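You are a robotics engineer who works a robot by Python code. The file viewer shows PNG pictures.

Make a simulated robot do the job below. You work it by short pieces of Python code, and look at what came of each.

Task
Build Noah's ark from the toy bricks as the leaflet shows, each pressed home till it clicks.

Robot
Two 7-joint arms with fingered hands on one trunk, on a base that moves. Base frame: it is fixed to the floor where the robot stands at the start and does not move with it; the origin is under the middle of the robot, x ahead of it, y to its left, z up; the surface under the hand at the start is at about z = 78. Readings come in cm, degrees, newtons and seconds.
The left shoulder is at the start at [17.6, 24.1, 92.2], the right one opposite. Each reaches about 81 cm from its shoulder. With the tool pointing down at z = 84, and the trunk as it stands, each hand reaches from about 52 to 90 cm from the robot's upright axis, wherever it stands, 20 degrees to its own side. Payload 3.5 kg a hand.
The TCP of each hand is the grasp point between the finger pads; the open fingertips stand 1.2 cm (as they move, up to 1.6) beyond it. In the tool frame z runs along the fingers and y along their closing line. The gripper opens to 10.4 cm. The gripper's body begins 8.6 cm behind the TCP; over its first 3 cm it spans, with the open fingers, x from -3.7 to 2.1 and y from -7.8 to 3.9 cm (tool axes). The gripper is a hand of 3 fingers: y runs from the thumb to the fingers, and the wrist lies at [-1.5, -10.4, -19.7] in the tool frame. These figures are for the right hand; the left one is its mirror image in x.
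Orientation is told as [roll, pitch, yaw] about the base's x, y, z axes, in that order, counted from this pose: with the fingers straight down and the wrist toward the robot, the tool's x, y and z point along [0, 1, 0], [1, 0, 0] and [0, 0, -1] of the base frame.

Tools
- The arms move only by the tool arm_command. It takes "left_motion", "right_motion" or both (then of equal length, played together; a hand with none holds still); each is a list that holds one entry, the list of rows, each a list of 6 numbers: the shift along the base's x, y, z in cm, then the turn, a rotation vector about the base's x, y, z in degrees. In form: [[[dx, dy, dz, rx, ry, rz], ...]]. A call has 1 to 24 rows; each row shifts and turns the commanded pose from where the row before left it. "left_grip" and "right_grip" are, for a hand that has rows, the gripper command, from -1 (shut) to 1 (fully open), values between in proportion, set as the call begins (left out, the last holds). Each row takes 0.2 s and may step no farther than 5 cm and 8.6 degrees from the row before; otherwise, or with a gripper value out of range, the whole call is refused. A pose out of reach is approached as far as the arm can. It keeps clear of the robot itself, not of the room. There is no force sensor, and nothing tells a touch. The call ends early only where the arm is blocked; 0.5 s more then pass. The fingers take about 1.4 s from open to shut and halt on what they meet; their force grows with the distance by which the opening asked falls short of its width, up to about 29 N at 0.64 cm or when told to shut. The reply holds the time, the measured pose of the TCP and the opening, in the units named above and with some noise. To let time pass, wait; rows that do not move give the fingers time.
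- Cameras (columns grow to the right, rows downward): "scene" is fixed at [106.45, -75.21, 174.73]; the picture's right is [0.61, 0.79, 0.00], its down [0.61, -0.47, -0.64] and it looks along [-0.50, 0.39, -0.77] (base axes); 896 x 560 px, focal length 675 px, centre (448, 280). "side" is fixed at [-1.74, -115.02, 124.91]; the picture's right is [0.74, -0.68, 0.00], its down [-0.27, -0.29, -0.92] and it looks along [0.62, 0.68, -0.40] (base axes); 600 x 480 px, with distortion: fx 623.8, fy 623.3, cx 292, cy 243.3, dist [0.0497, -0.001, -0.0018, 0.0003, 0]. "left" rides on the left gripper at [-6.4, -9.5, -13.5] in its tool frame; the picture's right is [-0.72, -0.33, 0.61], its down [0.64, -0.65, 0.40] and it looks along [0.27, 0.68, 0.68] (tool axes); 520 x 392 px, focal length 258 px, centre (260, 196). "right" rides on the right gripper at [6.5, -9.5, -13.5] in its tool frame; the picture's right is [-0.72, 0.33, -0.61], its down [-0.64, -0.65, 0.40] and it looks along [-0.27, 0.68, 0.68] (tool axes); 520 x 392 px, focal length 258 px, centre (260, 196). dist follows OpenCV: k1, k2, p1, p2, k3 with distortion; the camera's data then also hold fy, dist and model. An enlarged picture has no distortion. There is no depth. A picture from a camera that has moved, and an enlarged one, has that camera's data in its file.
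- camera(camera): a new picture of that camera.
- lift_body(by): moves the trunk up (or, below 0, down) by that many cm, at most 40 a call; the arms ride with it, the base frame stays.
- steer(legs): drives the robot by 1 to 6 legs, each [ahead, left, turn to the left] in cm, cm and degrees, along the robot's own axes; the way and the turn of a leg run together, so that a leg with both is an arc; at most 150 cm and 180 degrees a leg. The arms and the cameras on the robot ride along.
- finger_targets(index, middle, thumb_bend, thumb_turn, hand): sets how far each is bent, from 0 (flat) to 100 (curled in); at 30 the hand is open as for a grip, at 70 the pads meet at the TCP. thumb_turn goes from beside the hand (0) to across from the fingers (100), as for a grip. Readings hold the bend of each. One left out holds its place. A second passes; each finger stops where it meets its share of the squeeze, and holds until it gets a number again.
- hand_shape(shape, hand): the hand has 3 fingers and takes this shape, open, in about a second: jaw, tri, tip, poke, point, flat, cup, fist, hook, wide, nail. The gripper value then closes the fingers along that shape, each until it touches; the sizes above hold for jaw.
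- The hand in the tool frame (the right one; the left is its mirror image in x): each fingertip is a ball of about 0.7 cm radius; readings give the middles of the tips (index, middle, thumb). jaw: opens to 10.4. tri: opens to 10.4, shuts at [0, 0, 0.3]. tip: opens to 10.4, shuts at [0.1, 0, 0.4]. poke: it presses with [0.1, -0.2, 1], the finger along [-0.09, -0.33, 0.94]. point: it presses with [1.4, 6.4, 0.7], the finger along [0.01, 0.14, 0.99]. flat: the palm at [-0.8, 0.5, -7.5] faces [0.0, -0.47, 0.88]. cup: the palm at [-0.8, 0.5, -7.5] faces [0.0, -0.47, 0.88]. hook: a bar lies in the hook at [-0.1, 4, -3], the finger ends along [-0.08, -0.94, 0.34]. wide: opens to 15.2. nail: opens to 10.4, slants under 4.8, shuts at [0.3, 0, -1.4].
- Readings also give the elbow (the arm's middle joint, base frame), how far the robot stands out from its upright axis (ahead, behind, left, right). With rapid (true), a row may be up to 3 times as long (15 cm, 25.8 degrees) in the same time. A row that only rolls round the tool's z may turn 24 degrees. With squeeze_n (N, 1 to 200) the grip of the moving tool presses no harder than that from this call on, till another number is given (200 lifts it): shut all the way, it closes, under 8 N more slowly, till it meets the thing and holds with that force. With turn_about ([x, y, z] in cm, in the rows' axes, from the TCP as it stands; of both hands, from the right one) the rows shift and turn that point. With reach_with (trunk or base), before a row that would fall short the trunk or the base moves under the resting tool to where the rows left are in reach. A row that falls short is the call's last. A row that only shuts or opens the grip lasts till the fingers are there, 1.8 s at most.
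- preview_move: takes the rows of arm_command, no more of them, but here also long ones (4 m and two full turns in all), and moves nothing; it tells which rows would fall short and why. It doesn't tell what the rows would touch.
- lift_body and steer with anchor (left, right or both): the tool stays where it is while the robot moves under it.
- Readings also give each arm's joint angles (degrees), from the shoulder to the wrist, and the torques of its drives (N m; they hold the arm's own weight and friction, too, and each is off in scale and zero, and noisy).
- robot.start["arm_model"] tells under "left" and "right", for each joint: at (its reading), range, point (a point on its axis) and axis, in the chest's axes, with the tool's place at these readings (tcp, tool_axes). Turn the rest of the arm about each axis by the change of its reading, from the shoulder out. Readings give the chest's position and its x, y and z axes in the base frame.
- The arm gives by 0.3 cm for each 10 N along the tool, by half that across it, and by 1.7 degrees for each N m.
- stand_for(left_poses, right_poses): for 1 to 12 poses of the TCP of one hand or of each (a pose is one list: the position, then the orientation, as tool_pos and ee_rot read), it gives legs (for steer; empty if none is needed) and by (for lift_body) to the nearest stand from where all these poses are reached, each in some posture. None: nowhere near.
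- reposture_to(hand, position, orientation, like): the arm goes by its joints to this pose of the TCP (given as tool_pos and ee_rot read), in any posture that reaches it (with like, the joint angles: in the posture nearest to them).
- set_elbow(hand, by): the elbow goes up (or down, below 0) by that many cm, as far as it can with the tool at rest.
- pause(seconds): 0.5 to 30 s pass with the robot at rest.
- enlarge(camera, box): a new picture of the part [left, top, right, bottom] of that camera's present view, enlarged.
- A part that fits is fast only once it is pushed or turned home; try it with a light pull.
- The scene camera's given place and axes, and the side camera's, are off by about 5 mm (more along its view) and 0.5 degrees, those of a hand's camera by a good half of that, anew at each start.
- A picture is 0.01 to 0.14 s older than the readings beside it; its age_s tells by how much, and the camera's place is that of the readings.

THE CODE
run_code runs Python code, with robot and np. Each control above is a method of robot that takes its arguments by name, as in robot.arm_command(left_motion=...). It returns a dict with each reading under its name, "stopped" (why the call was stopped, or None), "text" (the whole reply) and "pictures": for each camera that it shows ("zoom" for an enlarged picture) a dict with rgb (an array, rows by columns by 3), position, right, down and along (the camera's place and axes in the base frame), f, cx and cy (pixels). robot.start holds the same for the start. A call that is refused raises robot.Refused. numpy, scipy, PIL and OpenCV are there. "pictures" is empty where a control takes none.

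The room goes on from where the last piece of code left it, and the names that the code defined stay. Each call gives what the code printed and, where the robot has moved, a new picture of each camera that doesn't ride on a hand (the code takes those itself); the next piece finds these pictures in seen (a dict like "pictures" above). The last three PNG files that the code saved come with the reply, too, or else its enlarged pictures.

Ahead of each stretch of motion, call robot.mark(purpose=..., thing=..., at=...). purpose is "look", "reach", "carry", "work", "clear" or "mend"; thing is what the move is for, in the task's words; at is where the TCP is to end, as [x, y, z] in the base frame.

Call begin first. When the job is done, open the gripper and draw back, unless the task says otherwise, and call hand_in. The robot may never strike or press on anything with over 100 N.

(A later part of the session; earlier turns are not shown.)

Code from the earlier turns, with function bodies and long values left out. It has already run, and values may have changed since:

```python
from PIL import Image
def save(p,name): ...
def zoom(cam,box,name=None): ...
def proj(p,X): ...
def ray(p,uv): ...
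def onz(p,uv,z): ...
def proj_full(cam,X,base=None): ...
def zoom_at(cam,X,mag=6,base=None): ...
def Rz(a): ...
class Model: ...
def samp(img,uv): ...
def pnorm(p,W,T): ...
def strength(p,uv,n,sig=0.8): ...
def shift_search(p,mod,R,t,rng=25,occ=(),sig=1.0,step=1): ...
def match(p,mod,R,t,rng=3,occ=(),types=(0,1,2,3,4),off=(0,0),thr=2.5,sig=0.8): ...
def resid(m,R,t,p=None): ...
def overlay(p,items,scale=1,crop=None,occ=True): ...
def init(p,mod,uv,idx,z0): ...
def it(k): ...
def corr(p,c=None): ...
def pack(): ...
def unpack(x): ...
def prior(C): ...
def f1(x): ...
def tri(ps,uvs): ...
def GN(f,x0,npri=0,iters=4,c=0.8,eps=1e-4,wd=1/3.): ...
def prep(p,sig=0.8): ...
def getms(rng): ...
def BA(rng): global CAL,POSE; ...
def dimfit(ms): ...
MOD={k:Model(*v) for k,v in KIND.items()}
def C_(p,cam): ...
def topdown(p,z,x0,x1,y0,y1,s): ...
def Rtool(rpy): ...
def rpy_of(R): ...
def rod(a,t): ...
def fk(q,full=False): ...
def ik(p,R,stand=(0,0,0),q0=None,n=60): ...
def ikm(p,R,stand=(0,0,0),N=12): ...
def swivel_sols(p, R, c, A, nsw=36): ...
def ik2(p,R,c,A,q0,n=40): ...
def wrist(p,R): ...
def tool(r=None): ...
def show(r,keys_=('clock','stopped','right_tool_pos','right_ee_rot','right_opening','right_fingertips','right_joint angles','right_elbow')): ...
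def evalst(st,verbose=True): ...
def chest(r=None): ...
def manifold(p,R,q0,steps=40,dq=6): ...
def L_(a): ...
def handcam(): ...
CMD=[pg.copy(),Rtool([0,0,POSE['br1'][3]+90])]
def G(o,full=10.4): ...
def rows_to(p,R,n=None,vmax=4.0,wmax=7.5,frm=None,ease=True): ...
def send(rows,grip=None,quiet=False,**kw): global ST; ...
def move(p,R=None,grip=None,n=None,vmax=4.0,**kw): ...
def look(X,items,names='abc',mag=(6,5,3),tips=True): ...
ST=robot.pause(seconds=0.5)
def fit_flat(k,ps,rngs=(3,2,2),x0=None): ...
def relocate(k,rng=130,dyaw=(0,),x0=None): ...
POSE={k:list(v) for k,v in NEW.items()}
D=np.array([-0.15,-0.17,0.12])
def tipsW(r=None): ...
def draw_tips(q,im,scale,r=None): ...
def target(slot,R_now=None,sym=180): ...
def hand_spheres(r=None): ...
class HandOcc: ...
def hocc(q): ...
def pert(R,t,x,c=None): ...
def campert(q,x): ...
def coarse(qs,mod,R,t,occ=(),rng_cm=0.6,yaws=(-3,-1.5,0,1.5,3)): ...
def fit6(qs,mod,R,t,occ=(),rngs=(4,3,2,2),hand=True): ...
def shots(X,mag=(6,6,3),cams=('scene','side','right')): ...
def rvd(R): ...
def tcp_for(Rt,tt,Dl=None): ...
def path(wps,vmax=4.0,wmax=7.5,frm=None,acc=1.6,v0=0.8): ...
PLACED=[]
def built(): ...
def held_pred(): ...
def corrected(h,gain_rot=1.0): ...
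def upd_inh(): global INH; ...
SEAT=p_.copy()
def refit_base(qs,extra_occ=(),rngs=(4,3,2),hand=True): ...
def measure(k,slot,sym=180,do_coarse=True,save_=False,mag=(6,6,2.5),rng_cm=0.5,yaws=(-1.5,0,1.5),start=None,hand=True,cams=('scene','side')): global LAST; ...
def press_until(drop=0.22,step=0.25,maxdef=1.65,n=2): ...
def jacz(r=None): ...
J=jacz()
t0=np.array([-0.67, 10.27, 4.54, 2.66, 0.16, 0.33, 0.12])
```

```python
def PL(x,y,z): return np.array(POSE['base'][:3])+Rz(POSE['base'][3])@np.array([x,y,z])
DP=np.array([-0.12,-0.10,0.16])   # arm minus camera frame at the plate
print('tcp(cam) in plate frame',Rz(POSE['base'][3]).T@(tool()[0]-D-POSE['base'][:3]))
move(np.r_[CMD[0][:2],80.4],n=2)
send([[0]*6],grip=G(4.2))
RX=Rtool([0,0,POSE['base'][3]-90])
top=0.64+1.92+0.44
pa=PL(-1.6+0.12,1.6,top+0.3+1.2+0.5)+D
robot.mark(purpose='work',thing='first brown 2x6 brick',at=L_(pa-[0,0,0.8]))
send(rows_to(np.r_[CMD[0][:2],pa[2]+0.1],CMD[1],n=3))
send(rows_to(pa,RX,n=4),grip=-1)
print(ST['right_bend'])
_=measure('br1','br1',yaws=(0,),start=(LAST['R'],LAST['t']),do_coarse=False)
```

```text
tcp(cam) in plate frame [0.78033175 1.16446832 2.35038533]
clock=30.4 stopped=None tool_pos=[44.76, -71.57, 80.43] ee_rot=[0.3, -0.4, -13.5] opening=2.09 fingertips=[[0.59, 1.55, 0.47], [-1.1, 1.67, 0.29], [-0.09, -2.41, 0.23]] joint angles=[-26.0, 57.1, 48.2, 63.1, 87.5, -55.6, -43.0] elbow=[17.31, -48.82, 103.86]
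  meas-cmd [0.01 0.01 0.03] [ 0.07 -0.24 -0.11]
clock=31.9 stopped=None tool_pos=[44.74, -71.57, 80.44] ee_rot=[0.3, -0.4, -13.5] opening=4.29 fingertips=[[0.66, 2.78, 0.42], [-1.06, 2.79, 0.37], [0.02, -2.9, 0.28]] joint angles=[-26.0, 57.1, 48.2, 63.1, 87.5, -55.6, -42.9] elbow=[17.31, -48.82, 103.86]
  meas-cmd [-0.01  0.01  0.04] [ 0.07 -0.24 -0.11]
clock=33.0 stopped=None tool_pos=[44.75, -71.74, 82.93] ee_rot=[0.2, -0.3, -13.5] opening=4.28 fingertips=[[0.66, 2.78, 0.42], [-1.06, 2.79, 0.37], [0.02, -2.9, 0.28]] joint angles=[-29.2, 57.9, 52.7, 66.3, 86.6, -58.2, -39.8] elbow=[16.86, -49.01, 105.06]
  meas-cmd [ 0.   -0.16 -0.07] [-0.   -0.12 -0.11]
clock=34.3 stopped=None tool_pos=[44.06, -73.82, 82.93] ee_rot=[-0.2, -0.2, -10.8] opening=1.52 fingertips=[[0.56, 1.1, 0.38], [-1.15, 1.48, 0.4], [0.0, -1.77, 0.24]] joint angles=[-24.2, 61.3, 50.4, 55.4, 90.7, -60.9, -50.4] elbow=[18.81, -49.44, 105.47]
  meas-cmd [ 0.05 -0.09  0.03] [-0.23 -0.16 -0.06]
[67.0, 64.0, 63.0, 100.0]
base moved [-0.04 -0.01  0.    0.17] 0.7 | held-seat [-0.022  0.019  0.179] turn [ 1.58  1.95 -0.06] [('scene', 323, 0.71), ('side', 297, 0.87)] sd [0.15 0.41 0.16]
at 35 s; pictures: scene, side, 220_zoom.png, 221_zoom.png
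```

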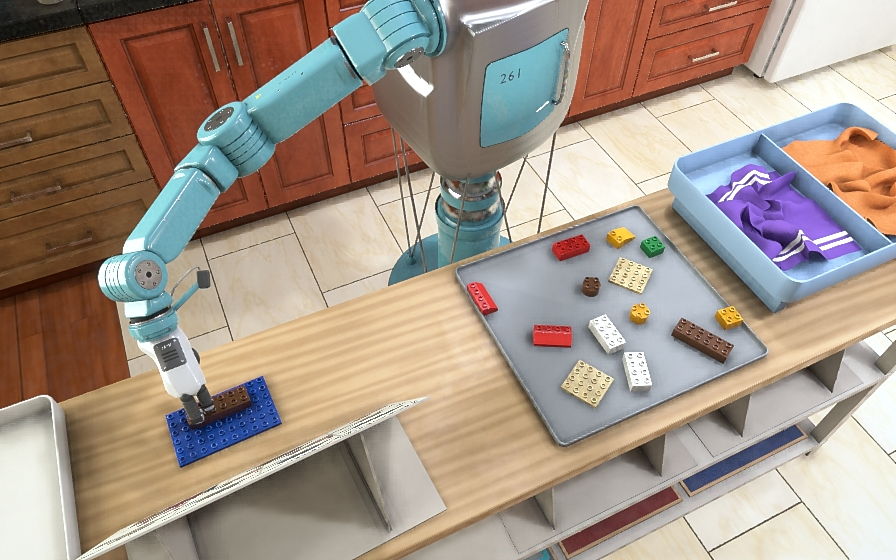

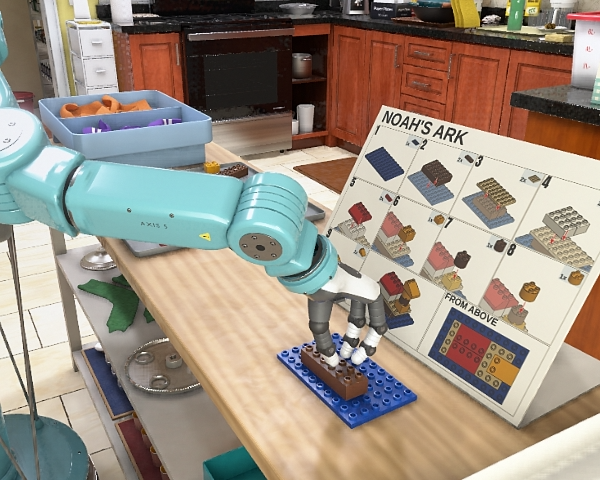

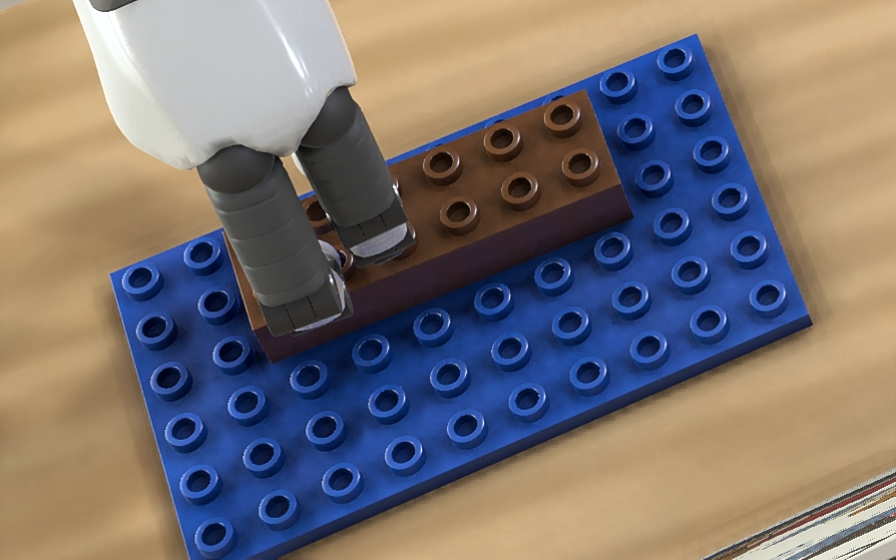

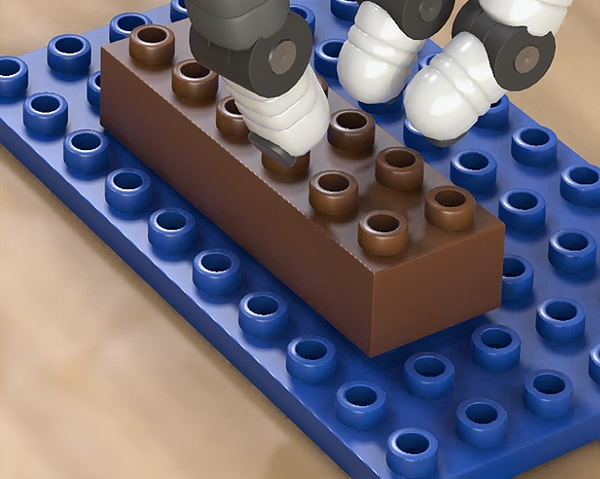

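```python
_=measure('br1','br1',start=(LAST['R'],LAST['t']),do_coarse=True,save_=True,cams=('scene','side','right'))
_=measure('br1','br1',start=(LAST['R'],LAST['t']),do_coarse=False,save_=True,cams=('scene','side','right'))
```

```text
base moved [-0.02  0.    0.    0.1 ] 0.77 | held-seat [-0.031  0.23   0.205] turn [ 1.67  1.77 -0.15] [('scene', 461, 0.49), ('side', 489, 0.69)] sd [0.1  0.25 0.08]
base moved [-0.  0.  0. -0.] 0.78 | held-seat [-0.035  0.226  0.203] turn [ 1.63  1.74 -0.16] [('scene', 460, 0.49), ('side', 487, 0.54)] sd [0.1  0.25 0.08]
at 35 s; pictures: a.png, b.png, c.png
```

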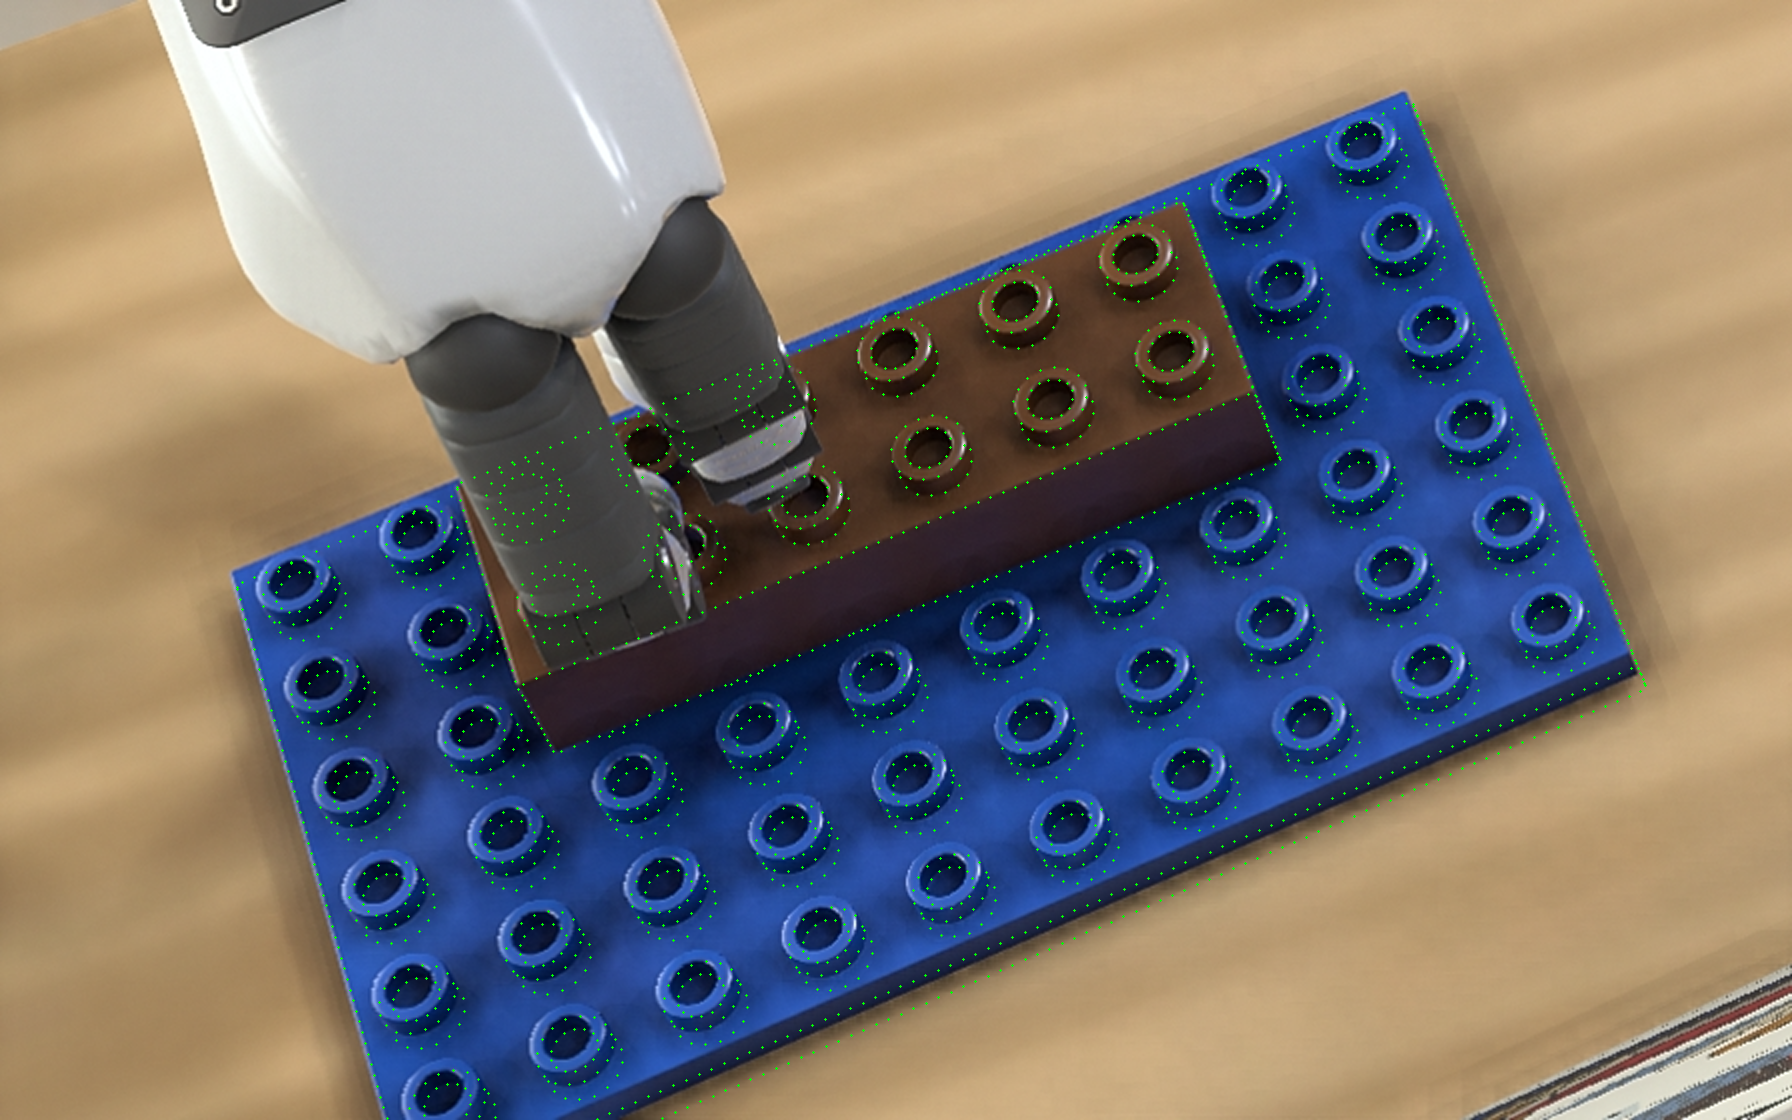

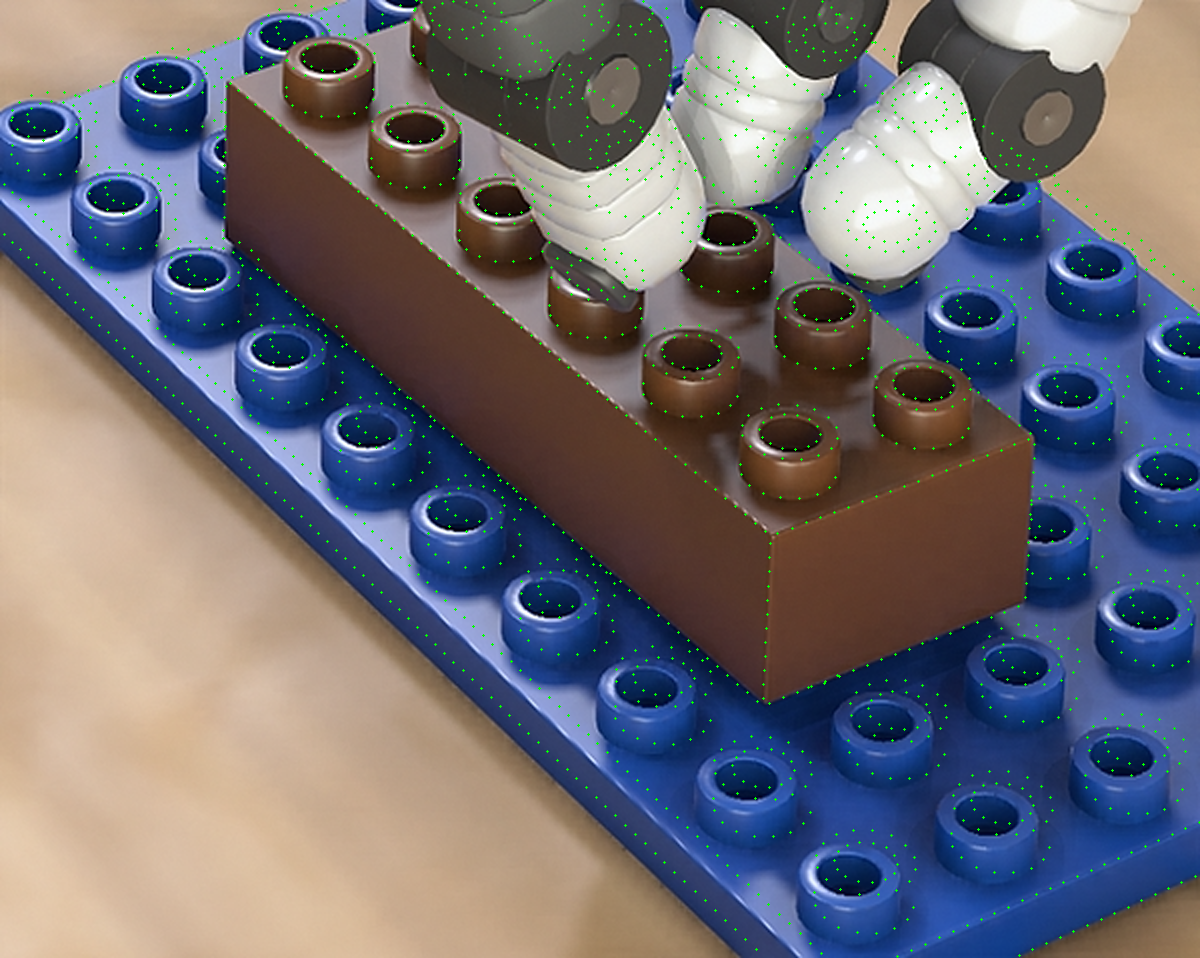

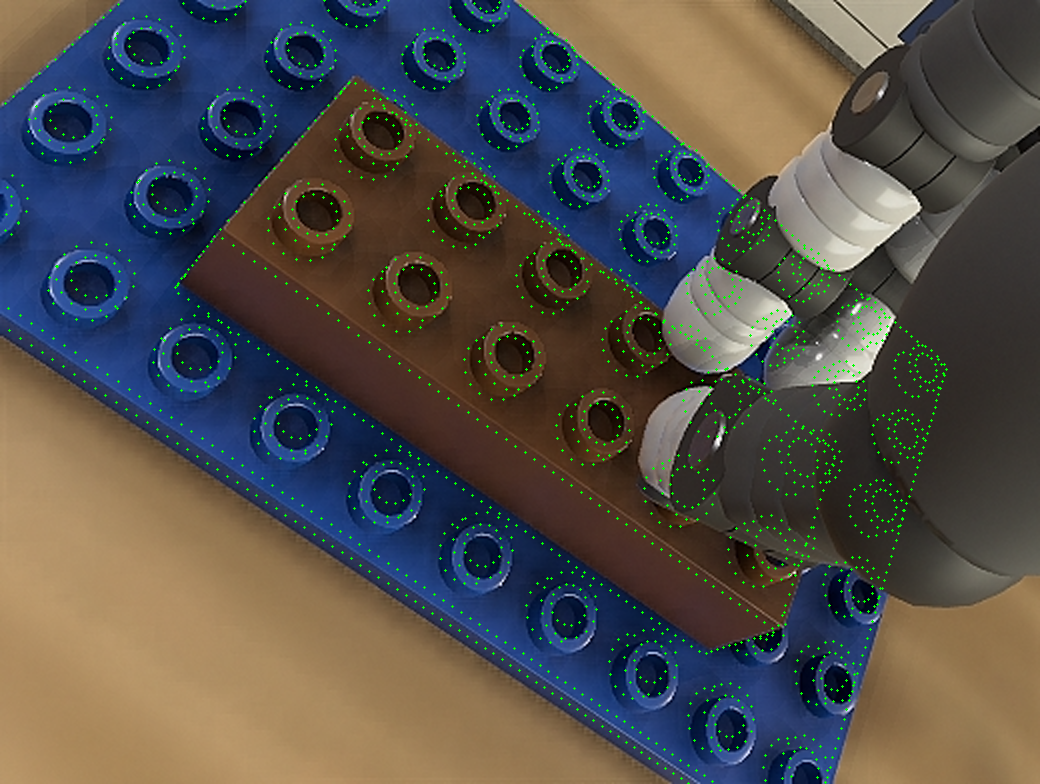

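```python
def coarse_base(q,extra=(),rng_cm=0.65,yaws=(0,-0.8,0.8,-1.6,1.6),hand=True):
    x=np.array(POSE['base'],float); best=None; ppc=q['f']/((x[:3]-q['position'])@q['along']); B=built()
    for dy in yaws:
        off,s_=shift_search(q,MOD['base'],Rz(x[3]+dy),x[:3],rng=int(rng_cm*ppc),occ=B[1:]+list(extra)+([hocc(q)] if hand else []),sig=1.0)
        if best is None or s_>best[0]*1.01: best=(s_,off,dy)
    c=x[:3]+[0,0,0.9]; x[:2]=onz(q,proj(q,c)+best[1],c[2])[:2]; x[3]+=best[2]; POSE['base']=list(x)
_refit=refit_base
def refit_base(qs,extra_occ=(),rngs=(3,2,2),hand=True):
    coarse_base(qs[0],extra_occ,hand=hand); return _refit(qs,extra_occ,rngs,hand)
_=measure('br1','br1',start=(LAST['R'],LAST['t']),do_coarse=False)
RX=Rtool([0,0,POSE['base'][3]-90])
pa=PL(-1.6+0.12,1.6,top+0.25+1.15)+D
send(rows_to(pa+[0,0,0.25],RX,n=2)+rows_to(pa-[0,0,0.9],RX,n=5,frm=[pa+[0,0,0.25],RX],ease=False)); print(ST['right_joint torques'],ST['right_bend'])
_=measure('br1','br1',start=(LAST['R'],LAST['t']),do_coarse=True,rng_cm=0.4,yaws=(0,))
```

```text
base moved [-0.22  0.01  0.   -0.04] 0.37 | held-seat [-0.001  0.01   0.203] turn [ 1.63  1.74 -0.12] [('scene', 461, 0.48), ('side', 489, 0.54)] sd [0.1  0.25 0.08]
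clock=36.7 stopped=None tool_pos=[43.84, -73.76, 81.86] ee_rot=[-0.3, -0.4, -10.5] opening=0.02 fingertips=[[0.64, -0.01, 0.27], [-1.11, 0.04, 0.37], [-0.23, 0.01, 0.04]] joint angles=[-22.1, 60.8, 48.6, 53.3, 91.1, -60.4, -53.1] elbow=[19.28, -49.23, 104.93]
  meas-cmd [ 0.1  -0.03  0.46] [-0.37 -0.34  0.01]
[-1.62, 9.09, 1.84, 1.8, 0.03, -0.25, 0.14] [71.0, 72.0, 72.0, 100.0]
base moved [0.04 0.21 0.   0.31] 0.32 | held-seat [-0.003  0.004  0.205] turn [ 1.42  1.81 -0.12] [('scene', 489, 0.26), ('side', 490, 0.51)] sd [0.1  0.24 0.08]
at 37 s; pictures: scene, side, 232_zoom.png, 234_zoom.png, 235_zoom.png
```

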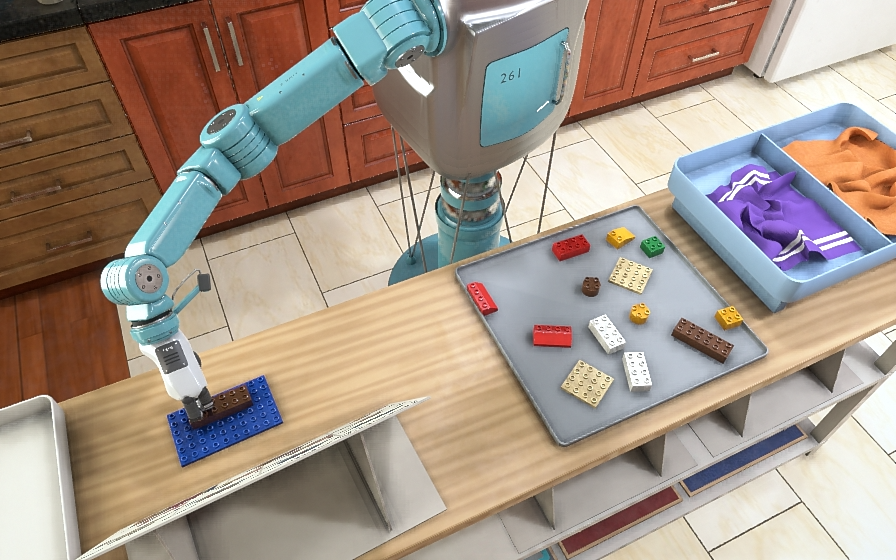

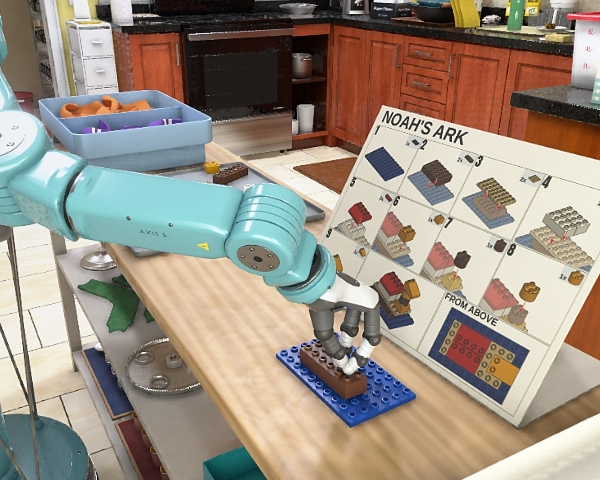

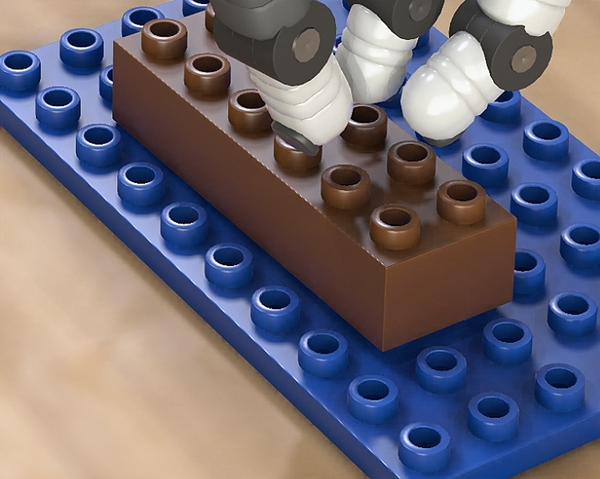

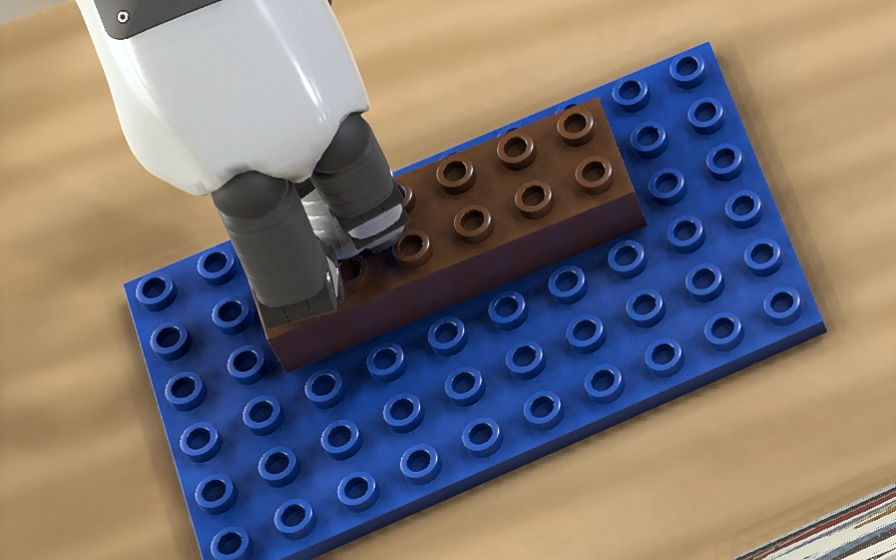

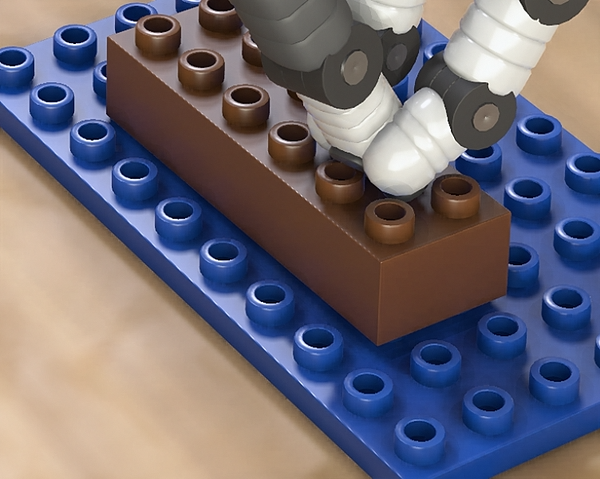

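```python
press_until(drop=0.45,step=0.3,maxdef=1.7)
print(ST['right_joint torques'],ST['right_bend'])
_=measure('br1','br1',start=(LAST['R'],LAST['t']),do_coarse=True,rng_cm=0.5,yaws=(0,))
```

```text
z 82.00 defl 0.90 [[0.64, -0.01, 0.27], [-1.15, 0.11, 0.24], [-0.23, 0.03, 0.0]] [-0.5, -0.6, -10.3]
z 81.73 defl 0.93 [[0.51, -0.14, 0.34], [-1.15, 0.11, 0.24], [-0.24, 0.09, 0.06]] [-0.6, -0.8, -10.5]
z 81.69 defl 1.19 [[0.73, -0.12, 0.28], [-1.03, 0.1, 0.19], [-0.18, 0.07, 0.05]] [-0.7, -0.8, -10.6]
z 81.70 defl 1.50 [[0.73, -0.12, 0.28], [-1.03, 0.1, 0.19], [-0.18, 0.07, 0.05]] [-0.7, -0.8, -10.5]
force limit
[-3.58, 2.3, -3.41, -0.07, -0.88, -1.21, -0.11] [71.0, 72.0, 70.0, 100.0]
base moved [0.01 0.01 0.   0.01] 0.27 | held-seat [-0.006  0.019  0.144] turn [ 4.06  0.31 -0.05] [('scene', 474, 0.35), ('side', 465, 0.65)] sd [0.11 0.26 0.08]
at 40 s; pictures: scene, side, 241_zoom.png, 242_zoom.png
```

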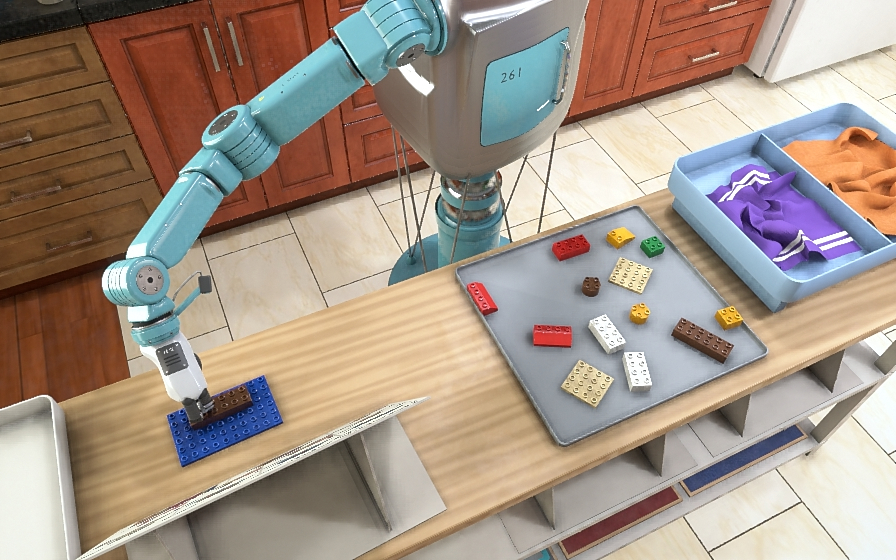

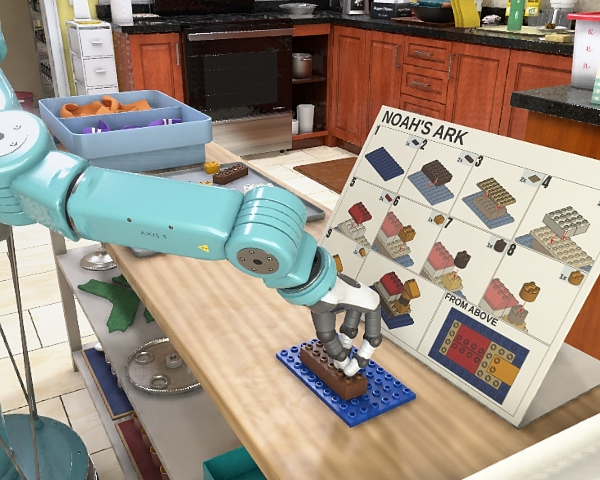

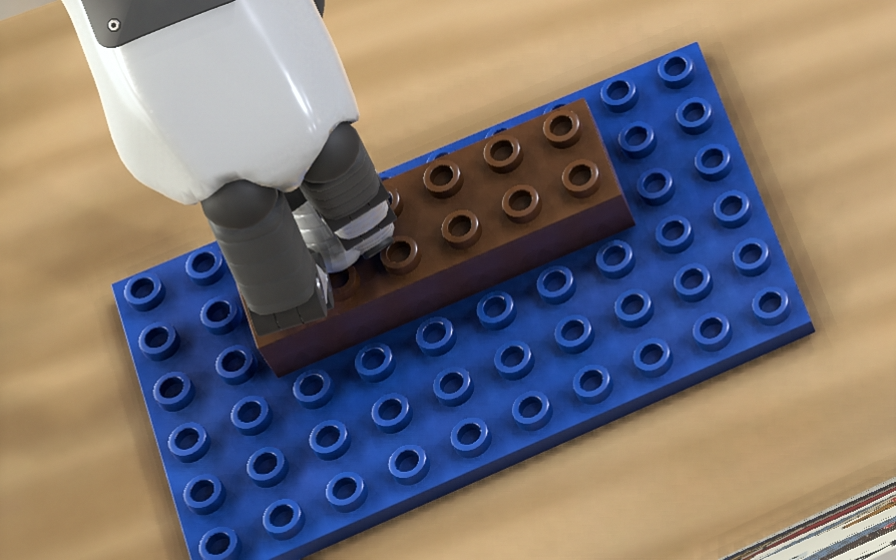

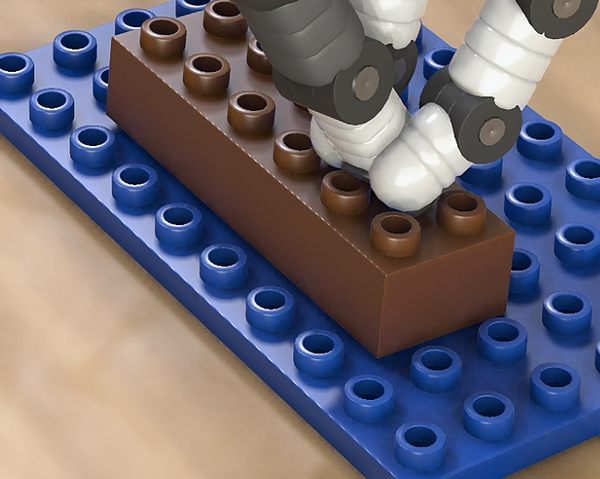

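```python
Rp=Rz(POSE['base'][3])
def force(r=None):
    r=r or ST; J=jacz(r); d=np.array(r['right_joint torques'])-t0; return round(float(-d@J[2]/(J[2]@J[2])),1)
move(CMD[0]+Rp@[0,0.2,0]-[0,0,0.6],n=3); print(force())
_=measure('br1','br1',start=(LAST['R'],LAST['t']),do_coarse=True,rng_cm=0.4,yaws=(0,))
```

```text
clock=41.1 stopped=None tool_pos=[44.07, -73.99, 81.69] ee_rot=[-0.9, -1.1, -10.4] opening=0.02 fingertips=[[0.73, -0.12, 0.28], [-1.03, 0.1, 0.19], [-0.18, 0.07, 0.05]] joint angles=[-20.1, 60.8, 47.1, 51.7, 91.3, -59.5, -54.6] elbow=[19.78, -49.33, 104.83]
  meas-cmd [ 0.53 -0.29  2.09] [-1.08 -0.92  0.1 ]
28.0
base moved [0. 0. 0. 0.] 0.25 | held-seat [-0.001  0.017  0.13 ] turn [ 3.93  0.01 -0.11] [('scene', 477, 0.25), ('side', 504, 0.51)] sd [0.1  0.25 0.08]
at 41 s; pictures: scene, side, 245_zoom.png, 246_zoom.png
```

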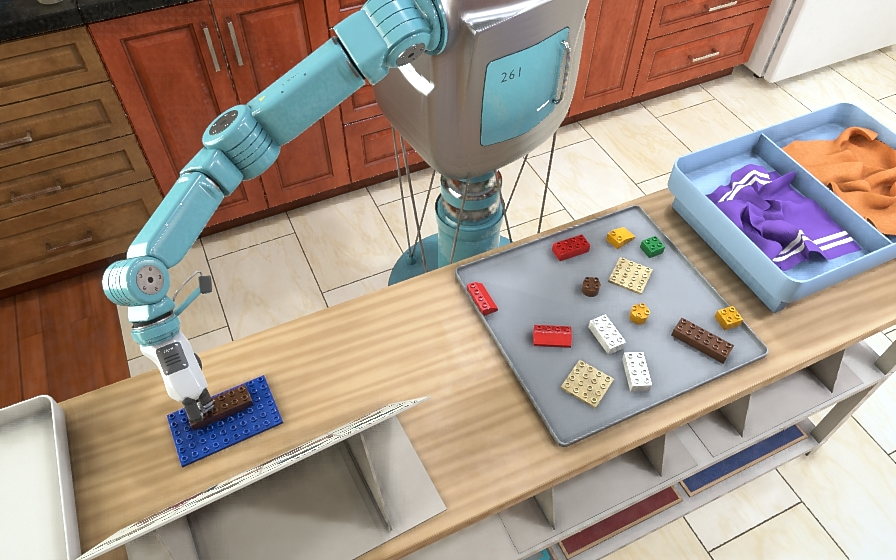

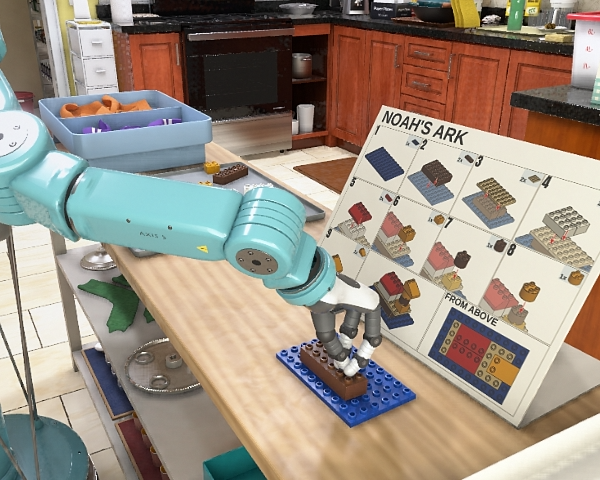

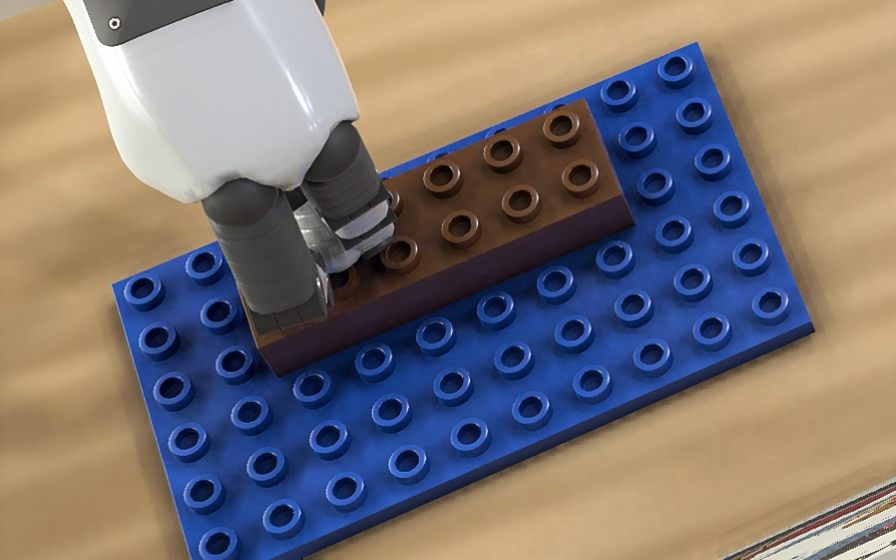

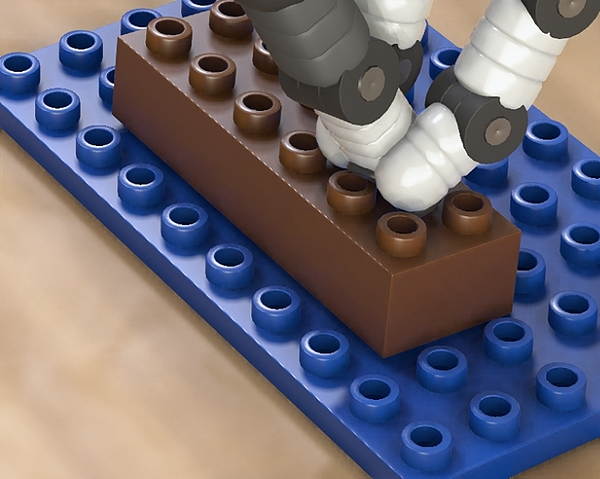

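```python
def force3(r=None,base=None):
    r=r or ST; J=jacz(r); d=np.array(r['right_joint torques'])-(t0 if base is None else base)
    W=np.array([1,1,1,1.5,3,3,3.]); F=-np.linalg.lstsq(J.T*W[:,None],d*W,rcond=None)[0]; return np.round(F,1),np.round(d+J.T@F,2)
print(ST['right_joint torques'],force3()); print(np.round(jacz(),2)); print(ST['chest position'],ST['chest axes'])
J=jacz()
for K in ([1,1,1,1,1,1,1],[1,1,1,.6,.25,.25,.2]):
    Cm=J@np.diag(1/np.array(K))@J.T; print(np.round(Cm/Cm[2,2],2))
```

```text
[-4.36, -1.94, -6.5, -1.55, -1.39, -1.44, -0.14] (array([-5.5, -1.9, 31.9]), array([ 0.7 ,  1.39, -1.71, -0.71,  0.08, -0.1 , -0.14]))
[[ 0.35  0.25  0.09  0.29  0.16  0.09  0.02]
 [ 0.   -0.21 -0.17  0.13  0.1  -0.2   0.03]
 [ 0.2   0.46  0.3   0.17  0.08  0.06  0.01]]
[21.91, 2.4, 117.12] [[0.988, 0.0024, -0.1547], [-0.0029, 1.0, -0.0034], [0.1546, 0.0038, 0.988]]
[[ 0.84 -0.08  0.75]
 [-0.08  0.37 -0.33]
 [ 0.75 -0.33  1.  ]]
[[ 1.12 -0.01  0.87]
 [-0.01  0.72 -0.27]
 [ 0.87 -0.27  1.  ]]
at 41 s; pictures: none, as the robot has not moved
```

```python
move(CMD[0]+Rp@[0,0.7,0],n=4); print(force3())
_=measure('br1','br1',start=(LAST['R'],LAST['t']),do_coarse=True,rng_cm=0.6,yaws=(0,))
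```

```text
clock=42.1 stopped=None tool_pos=[43.86, -73.97, 81.71] ee_rot=[-1.0, -1.8, -10.4] opening=0.02 fingertips=[[0.73, -0.12, 0.28], [-1.17, 0.0, 0.34], [-0.18, 0.07, 0.05]] joint angles=[-21.5, 59.9, 48.8, 52.9, 91.4, -59.4, -55.0] elbow=[18.98, -49.3, 104.45]
  meas-cmd [ 1.01 -0.4   2.11] [-1.31 -1.59  0.1 ]
(array([ 4.7, -6.3, 28.3]), array([ 0.03,  1.08, -1.26, -0.08, -0.06, -0.06, -0.1 ]))
base moved [0. 0. 0. 0.] 0.25 | held-seat [0.003 0.01  0.055] turn [ 0.18 -0.44 -0.19] [('scene', 497, 0.31), ('side', 496, 0.69)] sd [0.1  0.26 0.08]
at 42 s; pictures: scene, side, 249_zoom.png, 250_zoom.png
```

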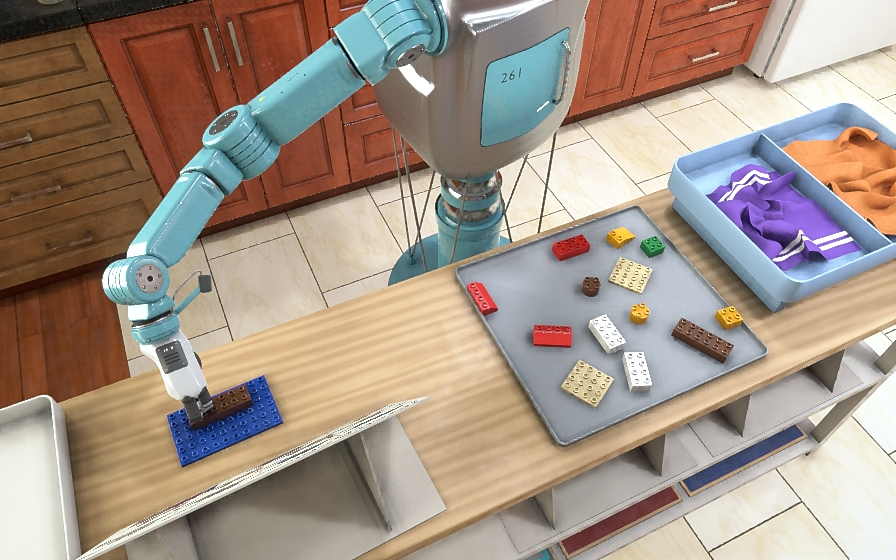

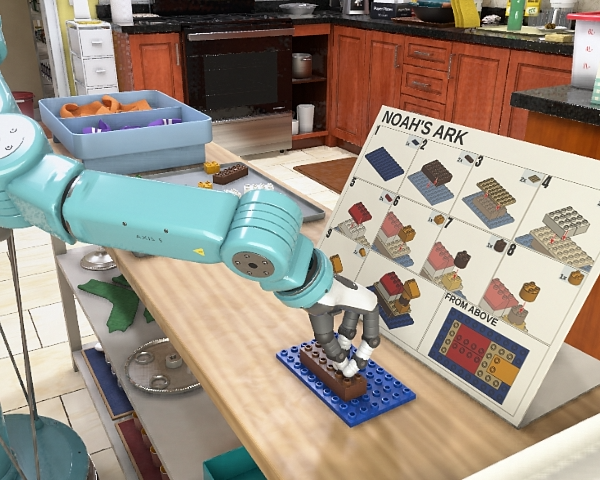

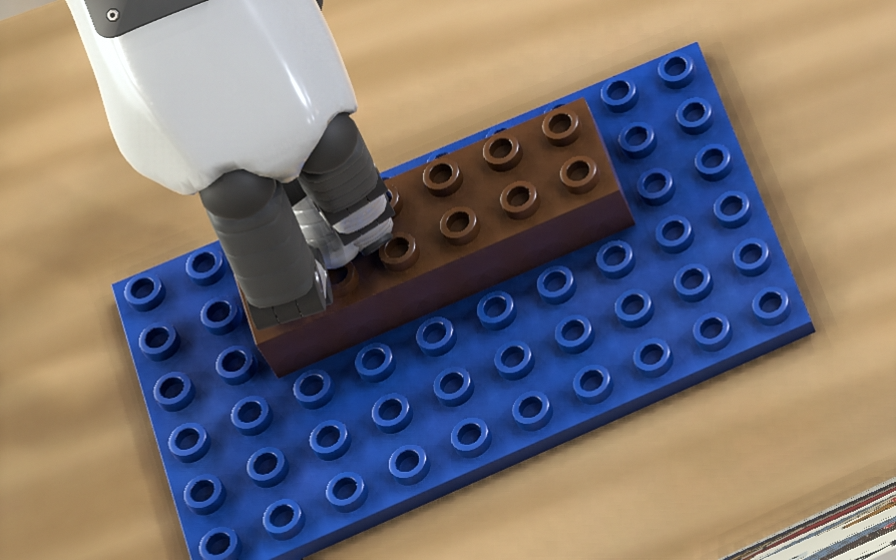

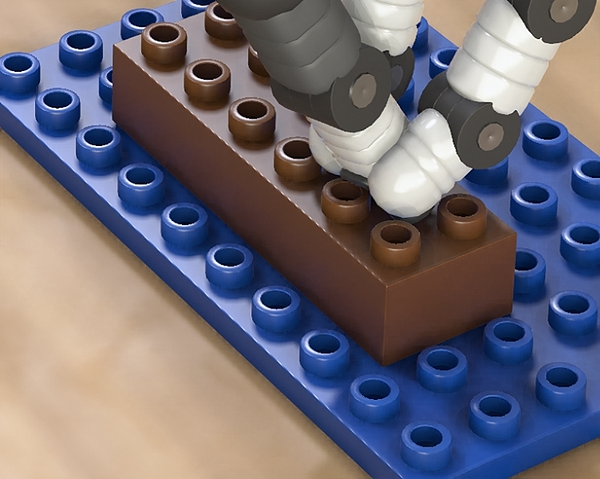

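```python
KX=np.array([-0.37,0.1,-1.0])
pm=tool()[0]
up=np.r_[pm[:2],pm[2]+1.2]
pb=PL(1.6+0.12,1.6,top+0.95)+D; print(pm,pb)
robot.mark(purpose='work',thing='first brown 2x6 brick',at=L_(pb))
rows=rows_to(pm,RX,n=3,ease=False)+path([(up,RX),(pb+[0,0,1.1],RX),(pb,RX)],frm=[pm,RX],vmax=1.3,acc=0.4,v0=0.5)+rows_to(pb+2.0*KX,RX,n=5,frm=[pb,RX],ease=False)
send(rows); print(force3())
_=measure('br1','br1',start=(LAST['R'],LAST['t']),do_coarse=True,rng_cm=0.6,yaws=(0,))
```

```text
[ 43.86 -73.97  81.71] [ 44.36488188 -70.37563782  81.84961467]
clock=45.5 stopped=None tool_pos=[44.34, -70.17, 81.66] ee_rot=[-0.9, -1.6, -10.3] opening=0.02 fingertips=[[0.6, -0.09, 0.3], [-1.1, 0.09, 0.21], [-0.08, 0.01, 0.13]] joint angles=[-29.4, 55.0, 52.1, 68.3, 87.8, -56.7, -44.4] elbow=[15.86, -48.12, 103.65]
  meas-cmd [0.72 0.01 1.81] [-1.17 -1.41  0.2 ]
(array([ 3.4,  1.4, 27.9]), array([-0.22, -0.11,  0.08, -0.03,  0.06,  0.04,  0.05]))
base moved [-0.01  0.01  0.    0.02] 0.3 | held-seat [0.001 0.01  0.015] turn [-0.04 -0.2  -0.1 ] [('scene', 528, 0.26), ('side', 545, 0.5)] sd [0.1  0.23 0.08]
at 46 s; pictures: scene, side, 253_zoom.png, 254_zoom.png
```

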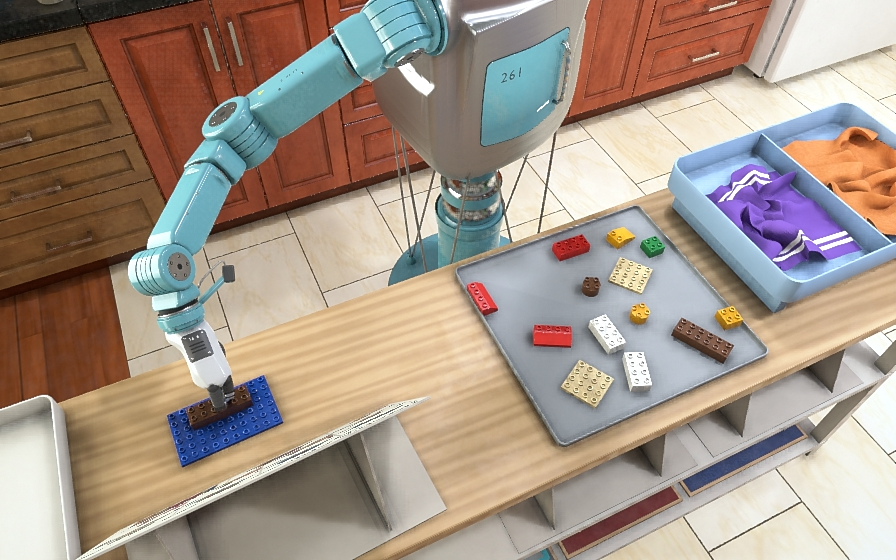

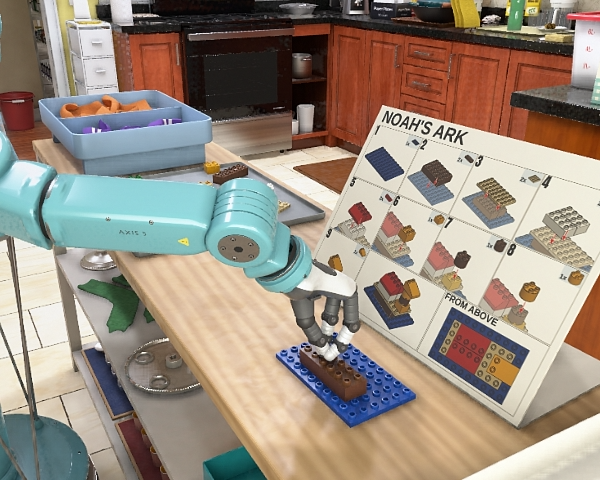

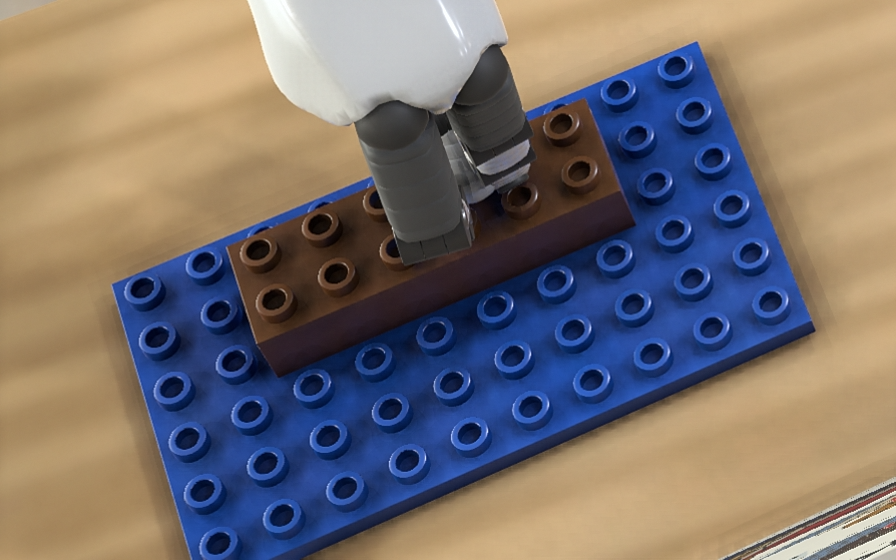

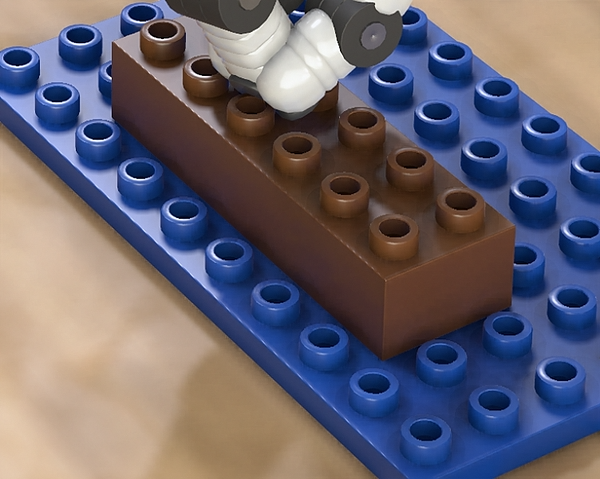

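```python
PLACED.append(('br1','br1'))
for k in ('br2','sl1','tan1','tan2'):
    x,e_,s_,p=relocate(k,dyaw=(-2,0,2),rng=30); print(k,np.round(x,2),np.round(x-POSE[k],2),round(e_,2),round(s_,2)); POSE[k]=list(x)
pm=tool()[0]
robot.mark(purpose='clear',thing='first brown 2x6 brick',at=L_(pm+[0,1,5]))
send(rows_to(pm,RX,n=3,ease=False)+path([(pm+[0,0,2],RX),(pm+[0.5,2,5],RX)],frm=[pm,RX]))
Rg=Rtool([0,0,POSE['br2'][3]])
g=np.array(POSE['br2'][:3])+D+Rg@np.array([0.1,-0.1,0])+[0,0,1.8]
robot.mark(purpose='reach',thing='second brown 2x6 brick',at=L_(g))
ST=robot.hand_shape(shape='wide',hand='right'); show(ST)
rows=path([(np.array([51,-43,89]),Rtool([0,0,-2])),(g+[-1,-1,7],Rg),(g+[0,0,3.2],Rg)],vmax=4.8)
print(len(rows),robot.preview_move(right_motion=[rows])['text'])
```

```text
br2 [82.69 -1.22 78.17 14.64] [-0.01 -0.    0.    0.  ] 0.25 5.2
sl1 [ 52.64 -25.04  78.17 166.95] [-0.12 -0.12  0.   -1.77] 0.44 4.98
tan1 [ 76.47 -22.48  78.17 -73.47] [-0.01 -0.    0.   -0.  ] 0.26 5.7
tan2 [ 65.11   0.27  78.17 -66.54] [-0.01 -0.    0.    0.  ] 0.25 6.2
clock=47.7 stopped=None tool_pos=[44.82, -68.29, 86.64] ee_rot=[-0.1, -0.1, -10.5] opening=0.02 fingertips=[[0.6, -0.09, 0.3], [-1.11, 0.28, 0.39], [-0.29, 0.0, 0.13]] joint angles=[-36.2, 54.9, 61.1, 80.2, 83.8, -62.9, -32.9] elbow=[14.49, -48.14, 105.12]
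  meas-cmd [-0.02 -0.12 -0.02] [-0.12 -0.08  0.01]
clock=48.6 stopped=None tool_pos=[44.82, -68.28, 86.67] ee_rot=[-0.1, -0.1, -10.5] opening=14.37 fingertips=[[0.53, 8.05, -1.32], [-1.1, 7.88, -1.02], [-0.19, -7.82, -1.0]] joint angles=[-36.2, 54.9, 61.1, 80.2, 83.8, -63.0, -32.9] elbow=[14.49, -48.14, 105.12]
20 every row is in reach
right fingertips at the last pose, as now bent (base frame): [[90.1, 1.2, 84.6], [90.3, -0.5, 84.3], [74.8, -3.5, 84.3]]
at 49 s; pictures: scene, side, 257_zoom.png, 258_zoom.png, 259_zoom.png
```

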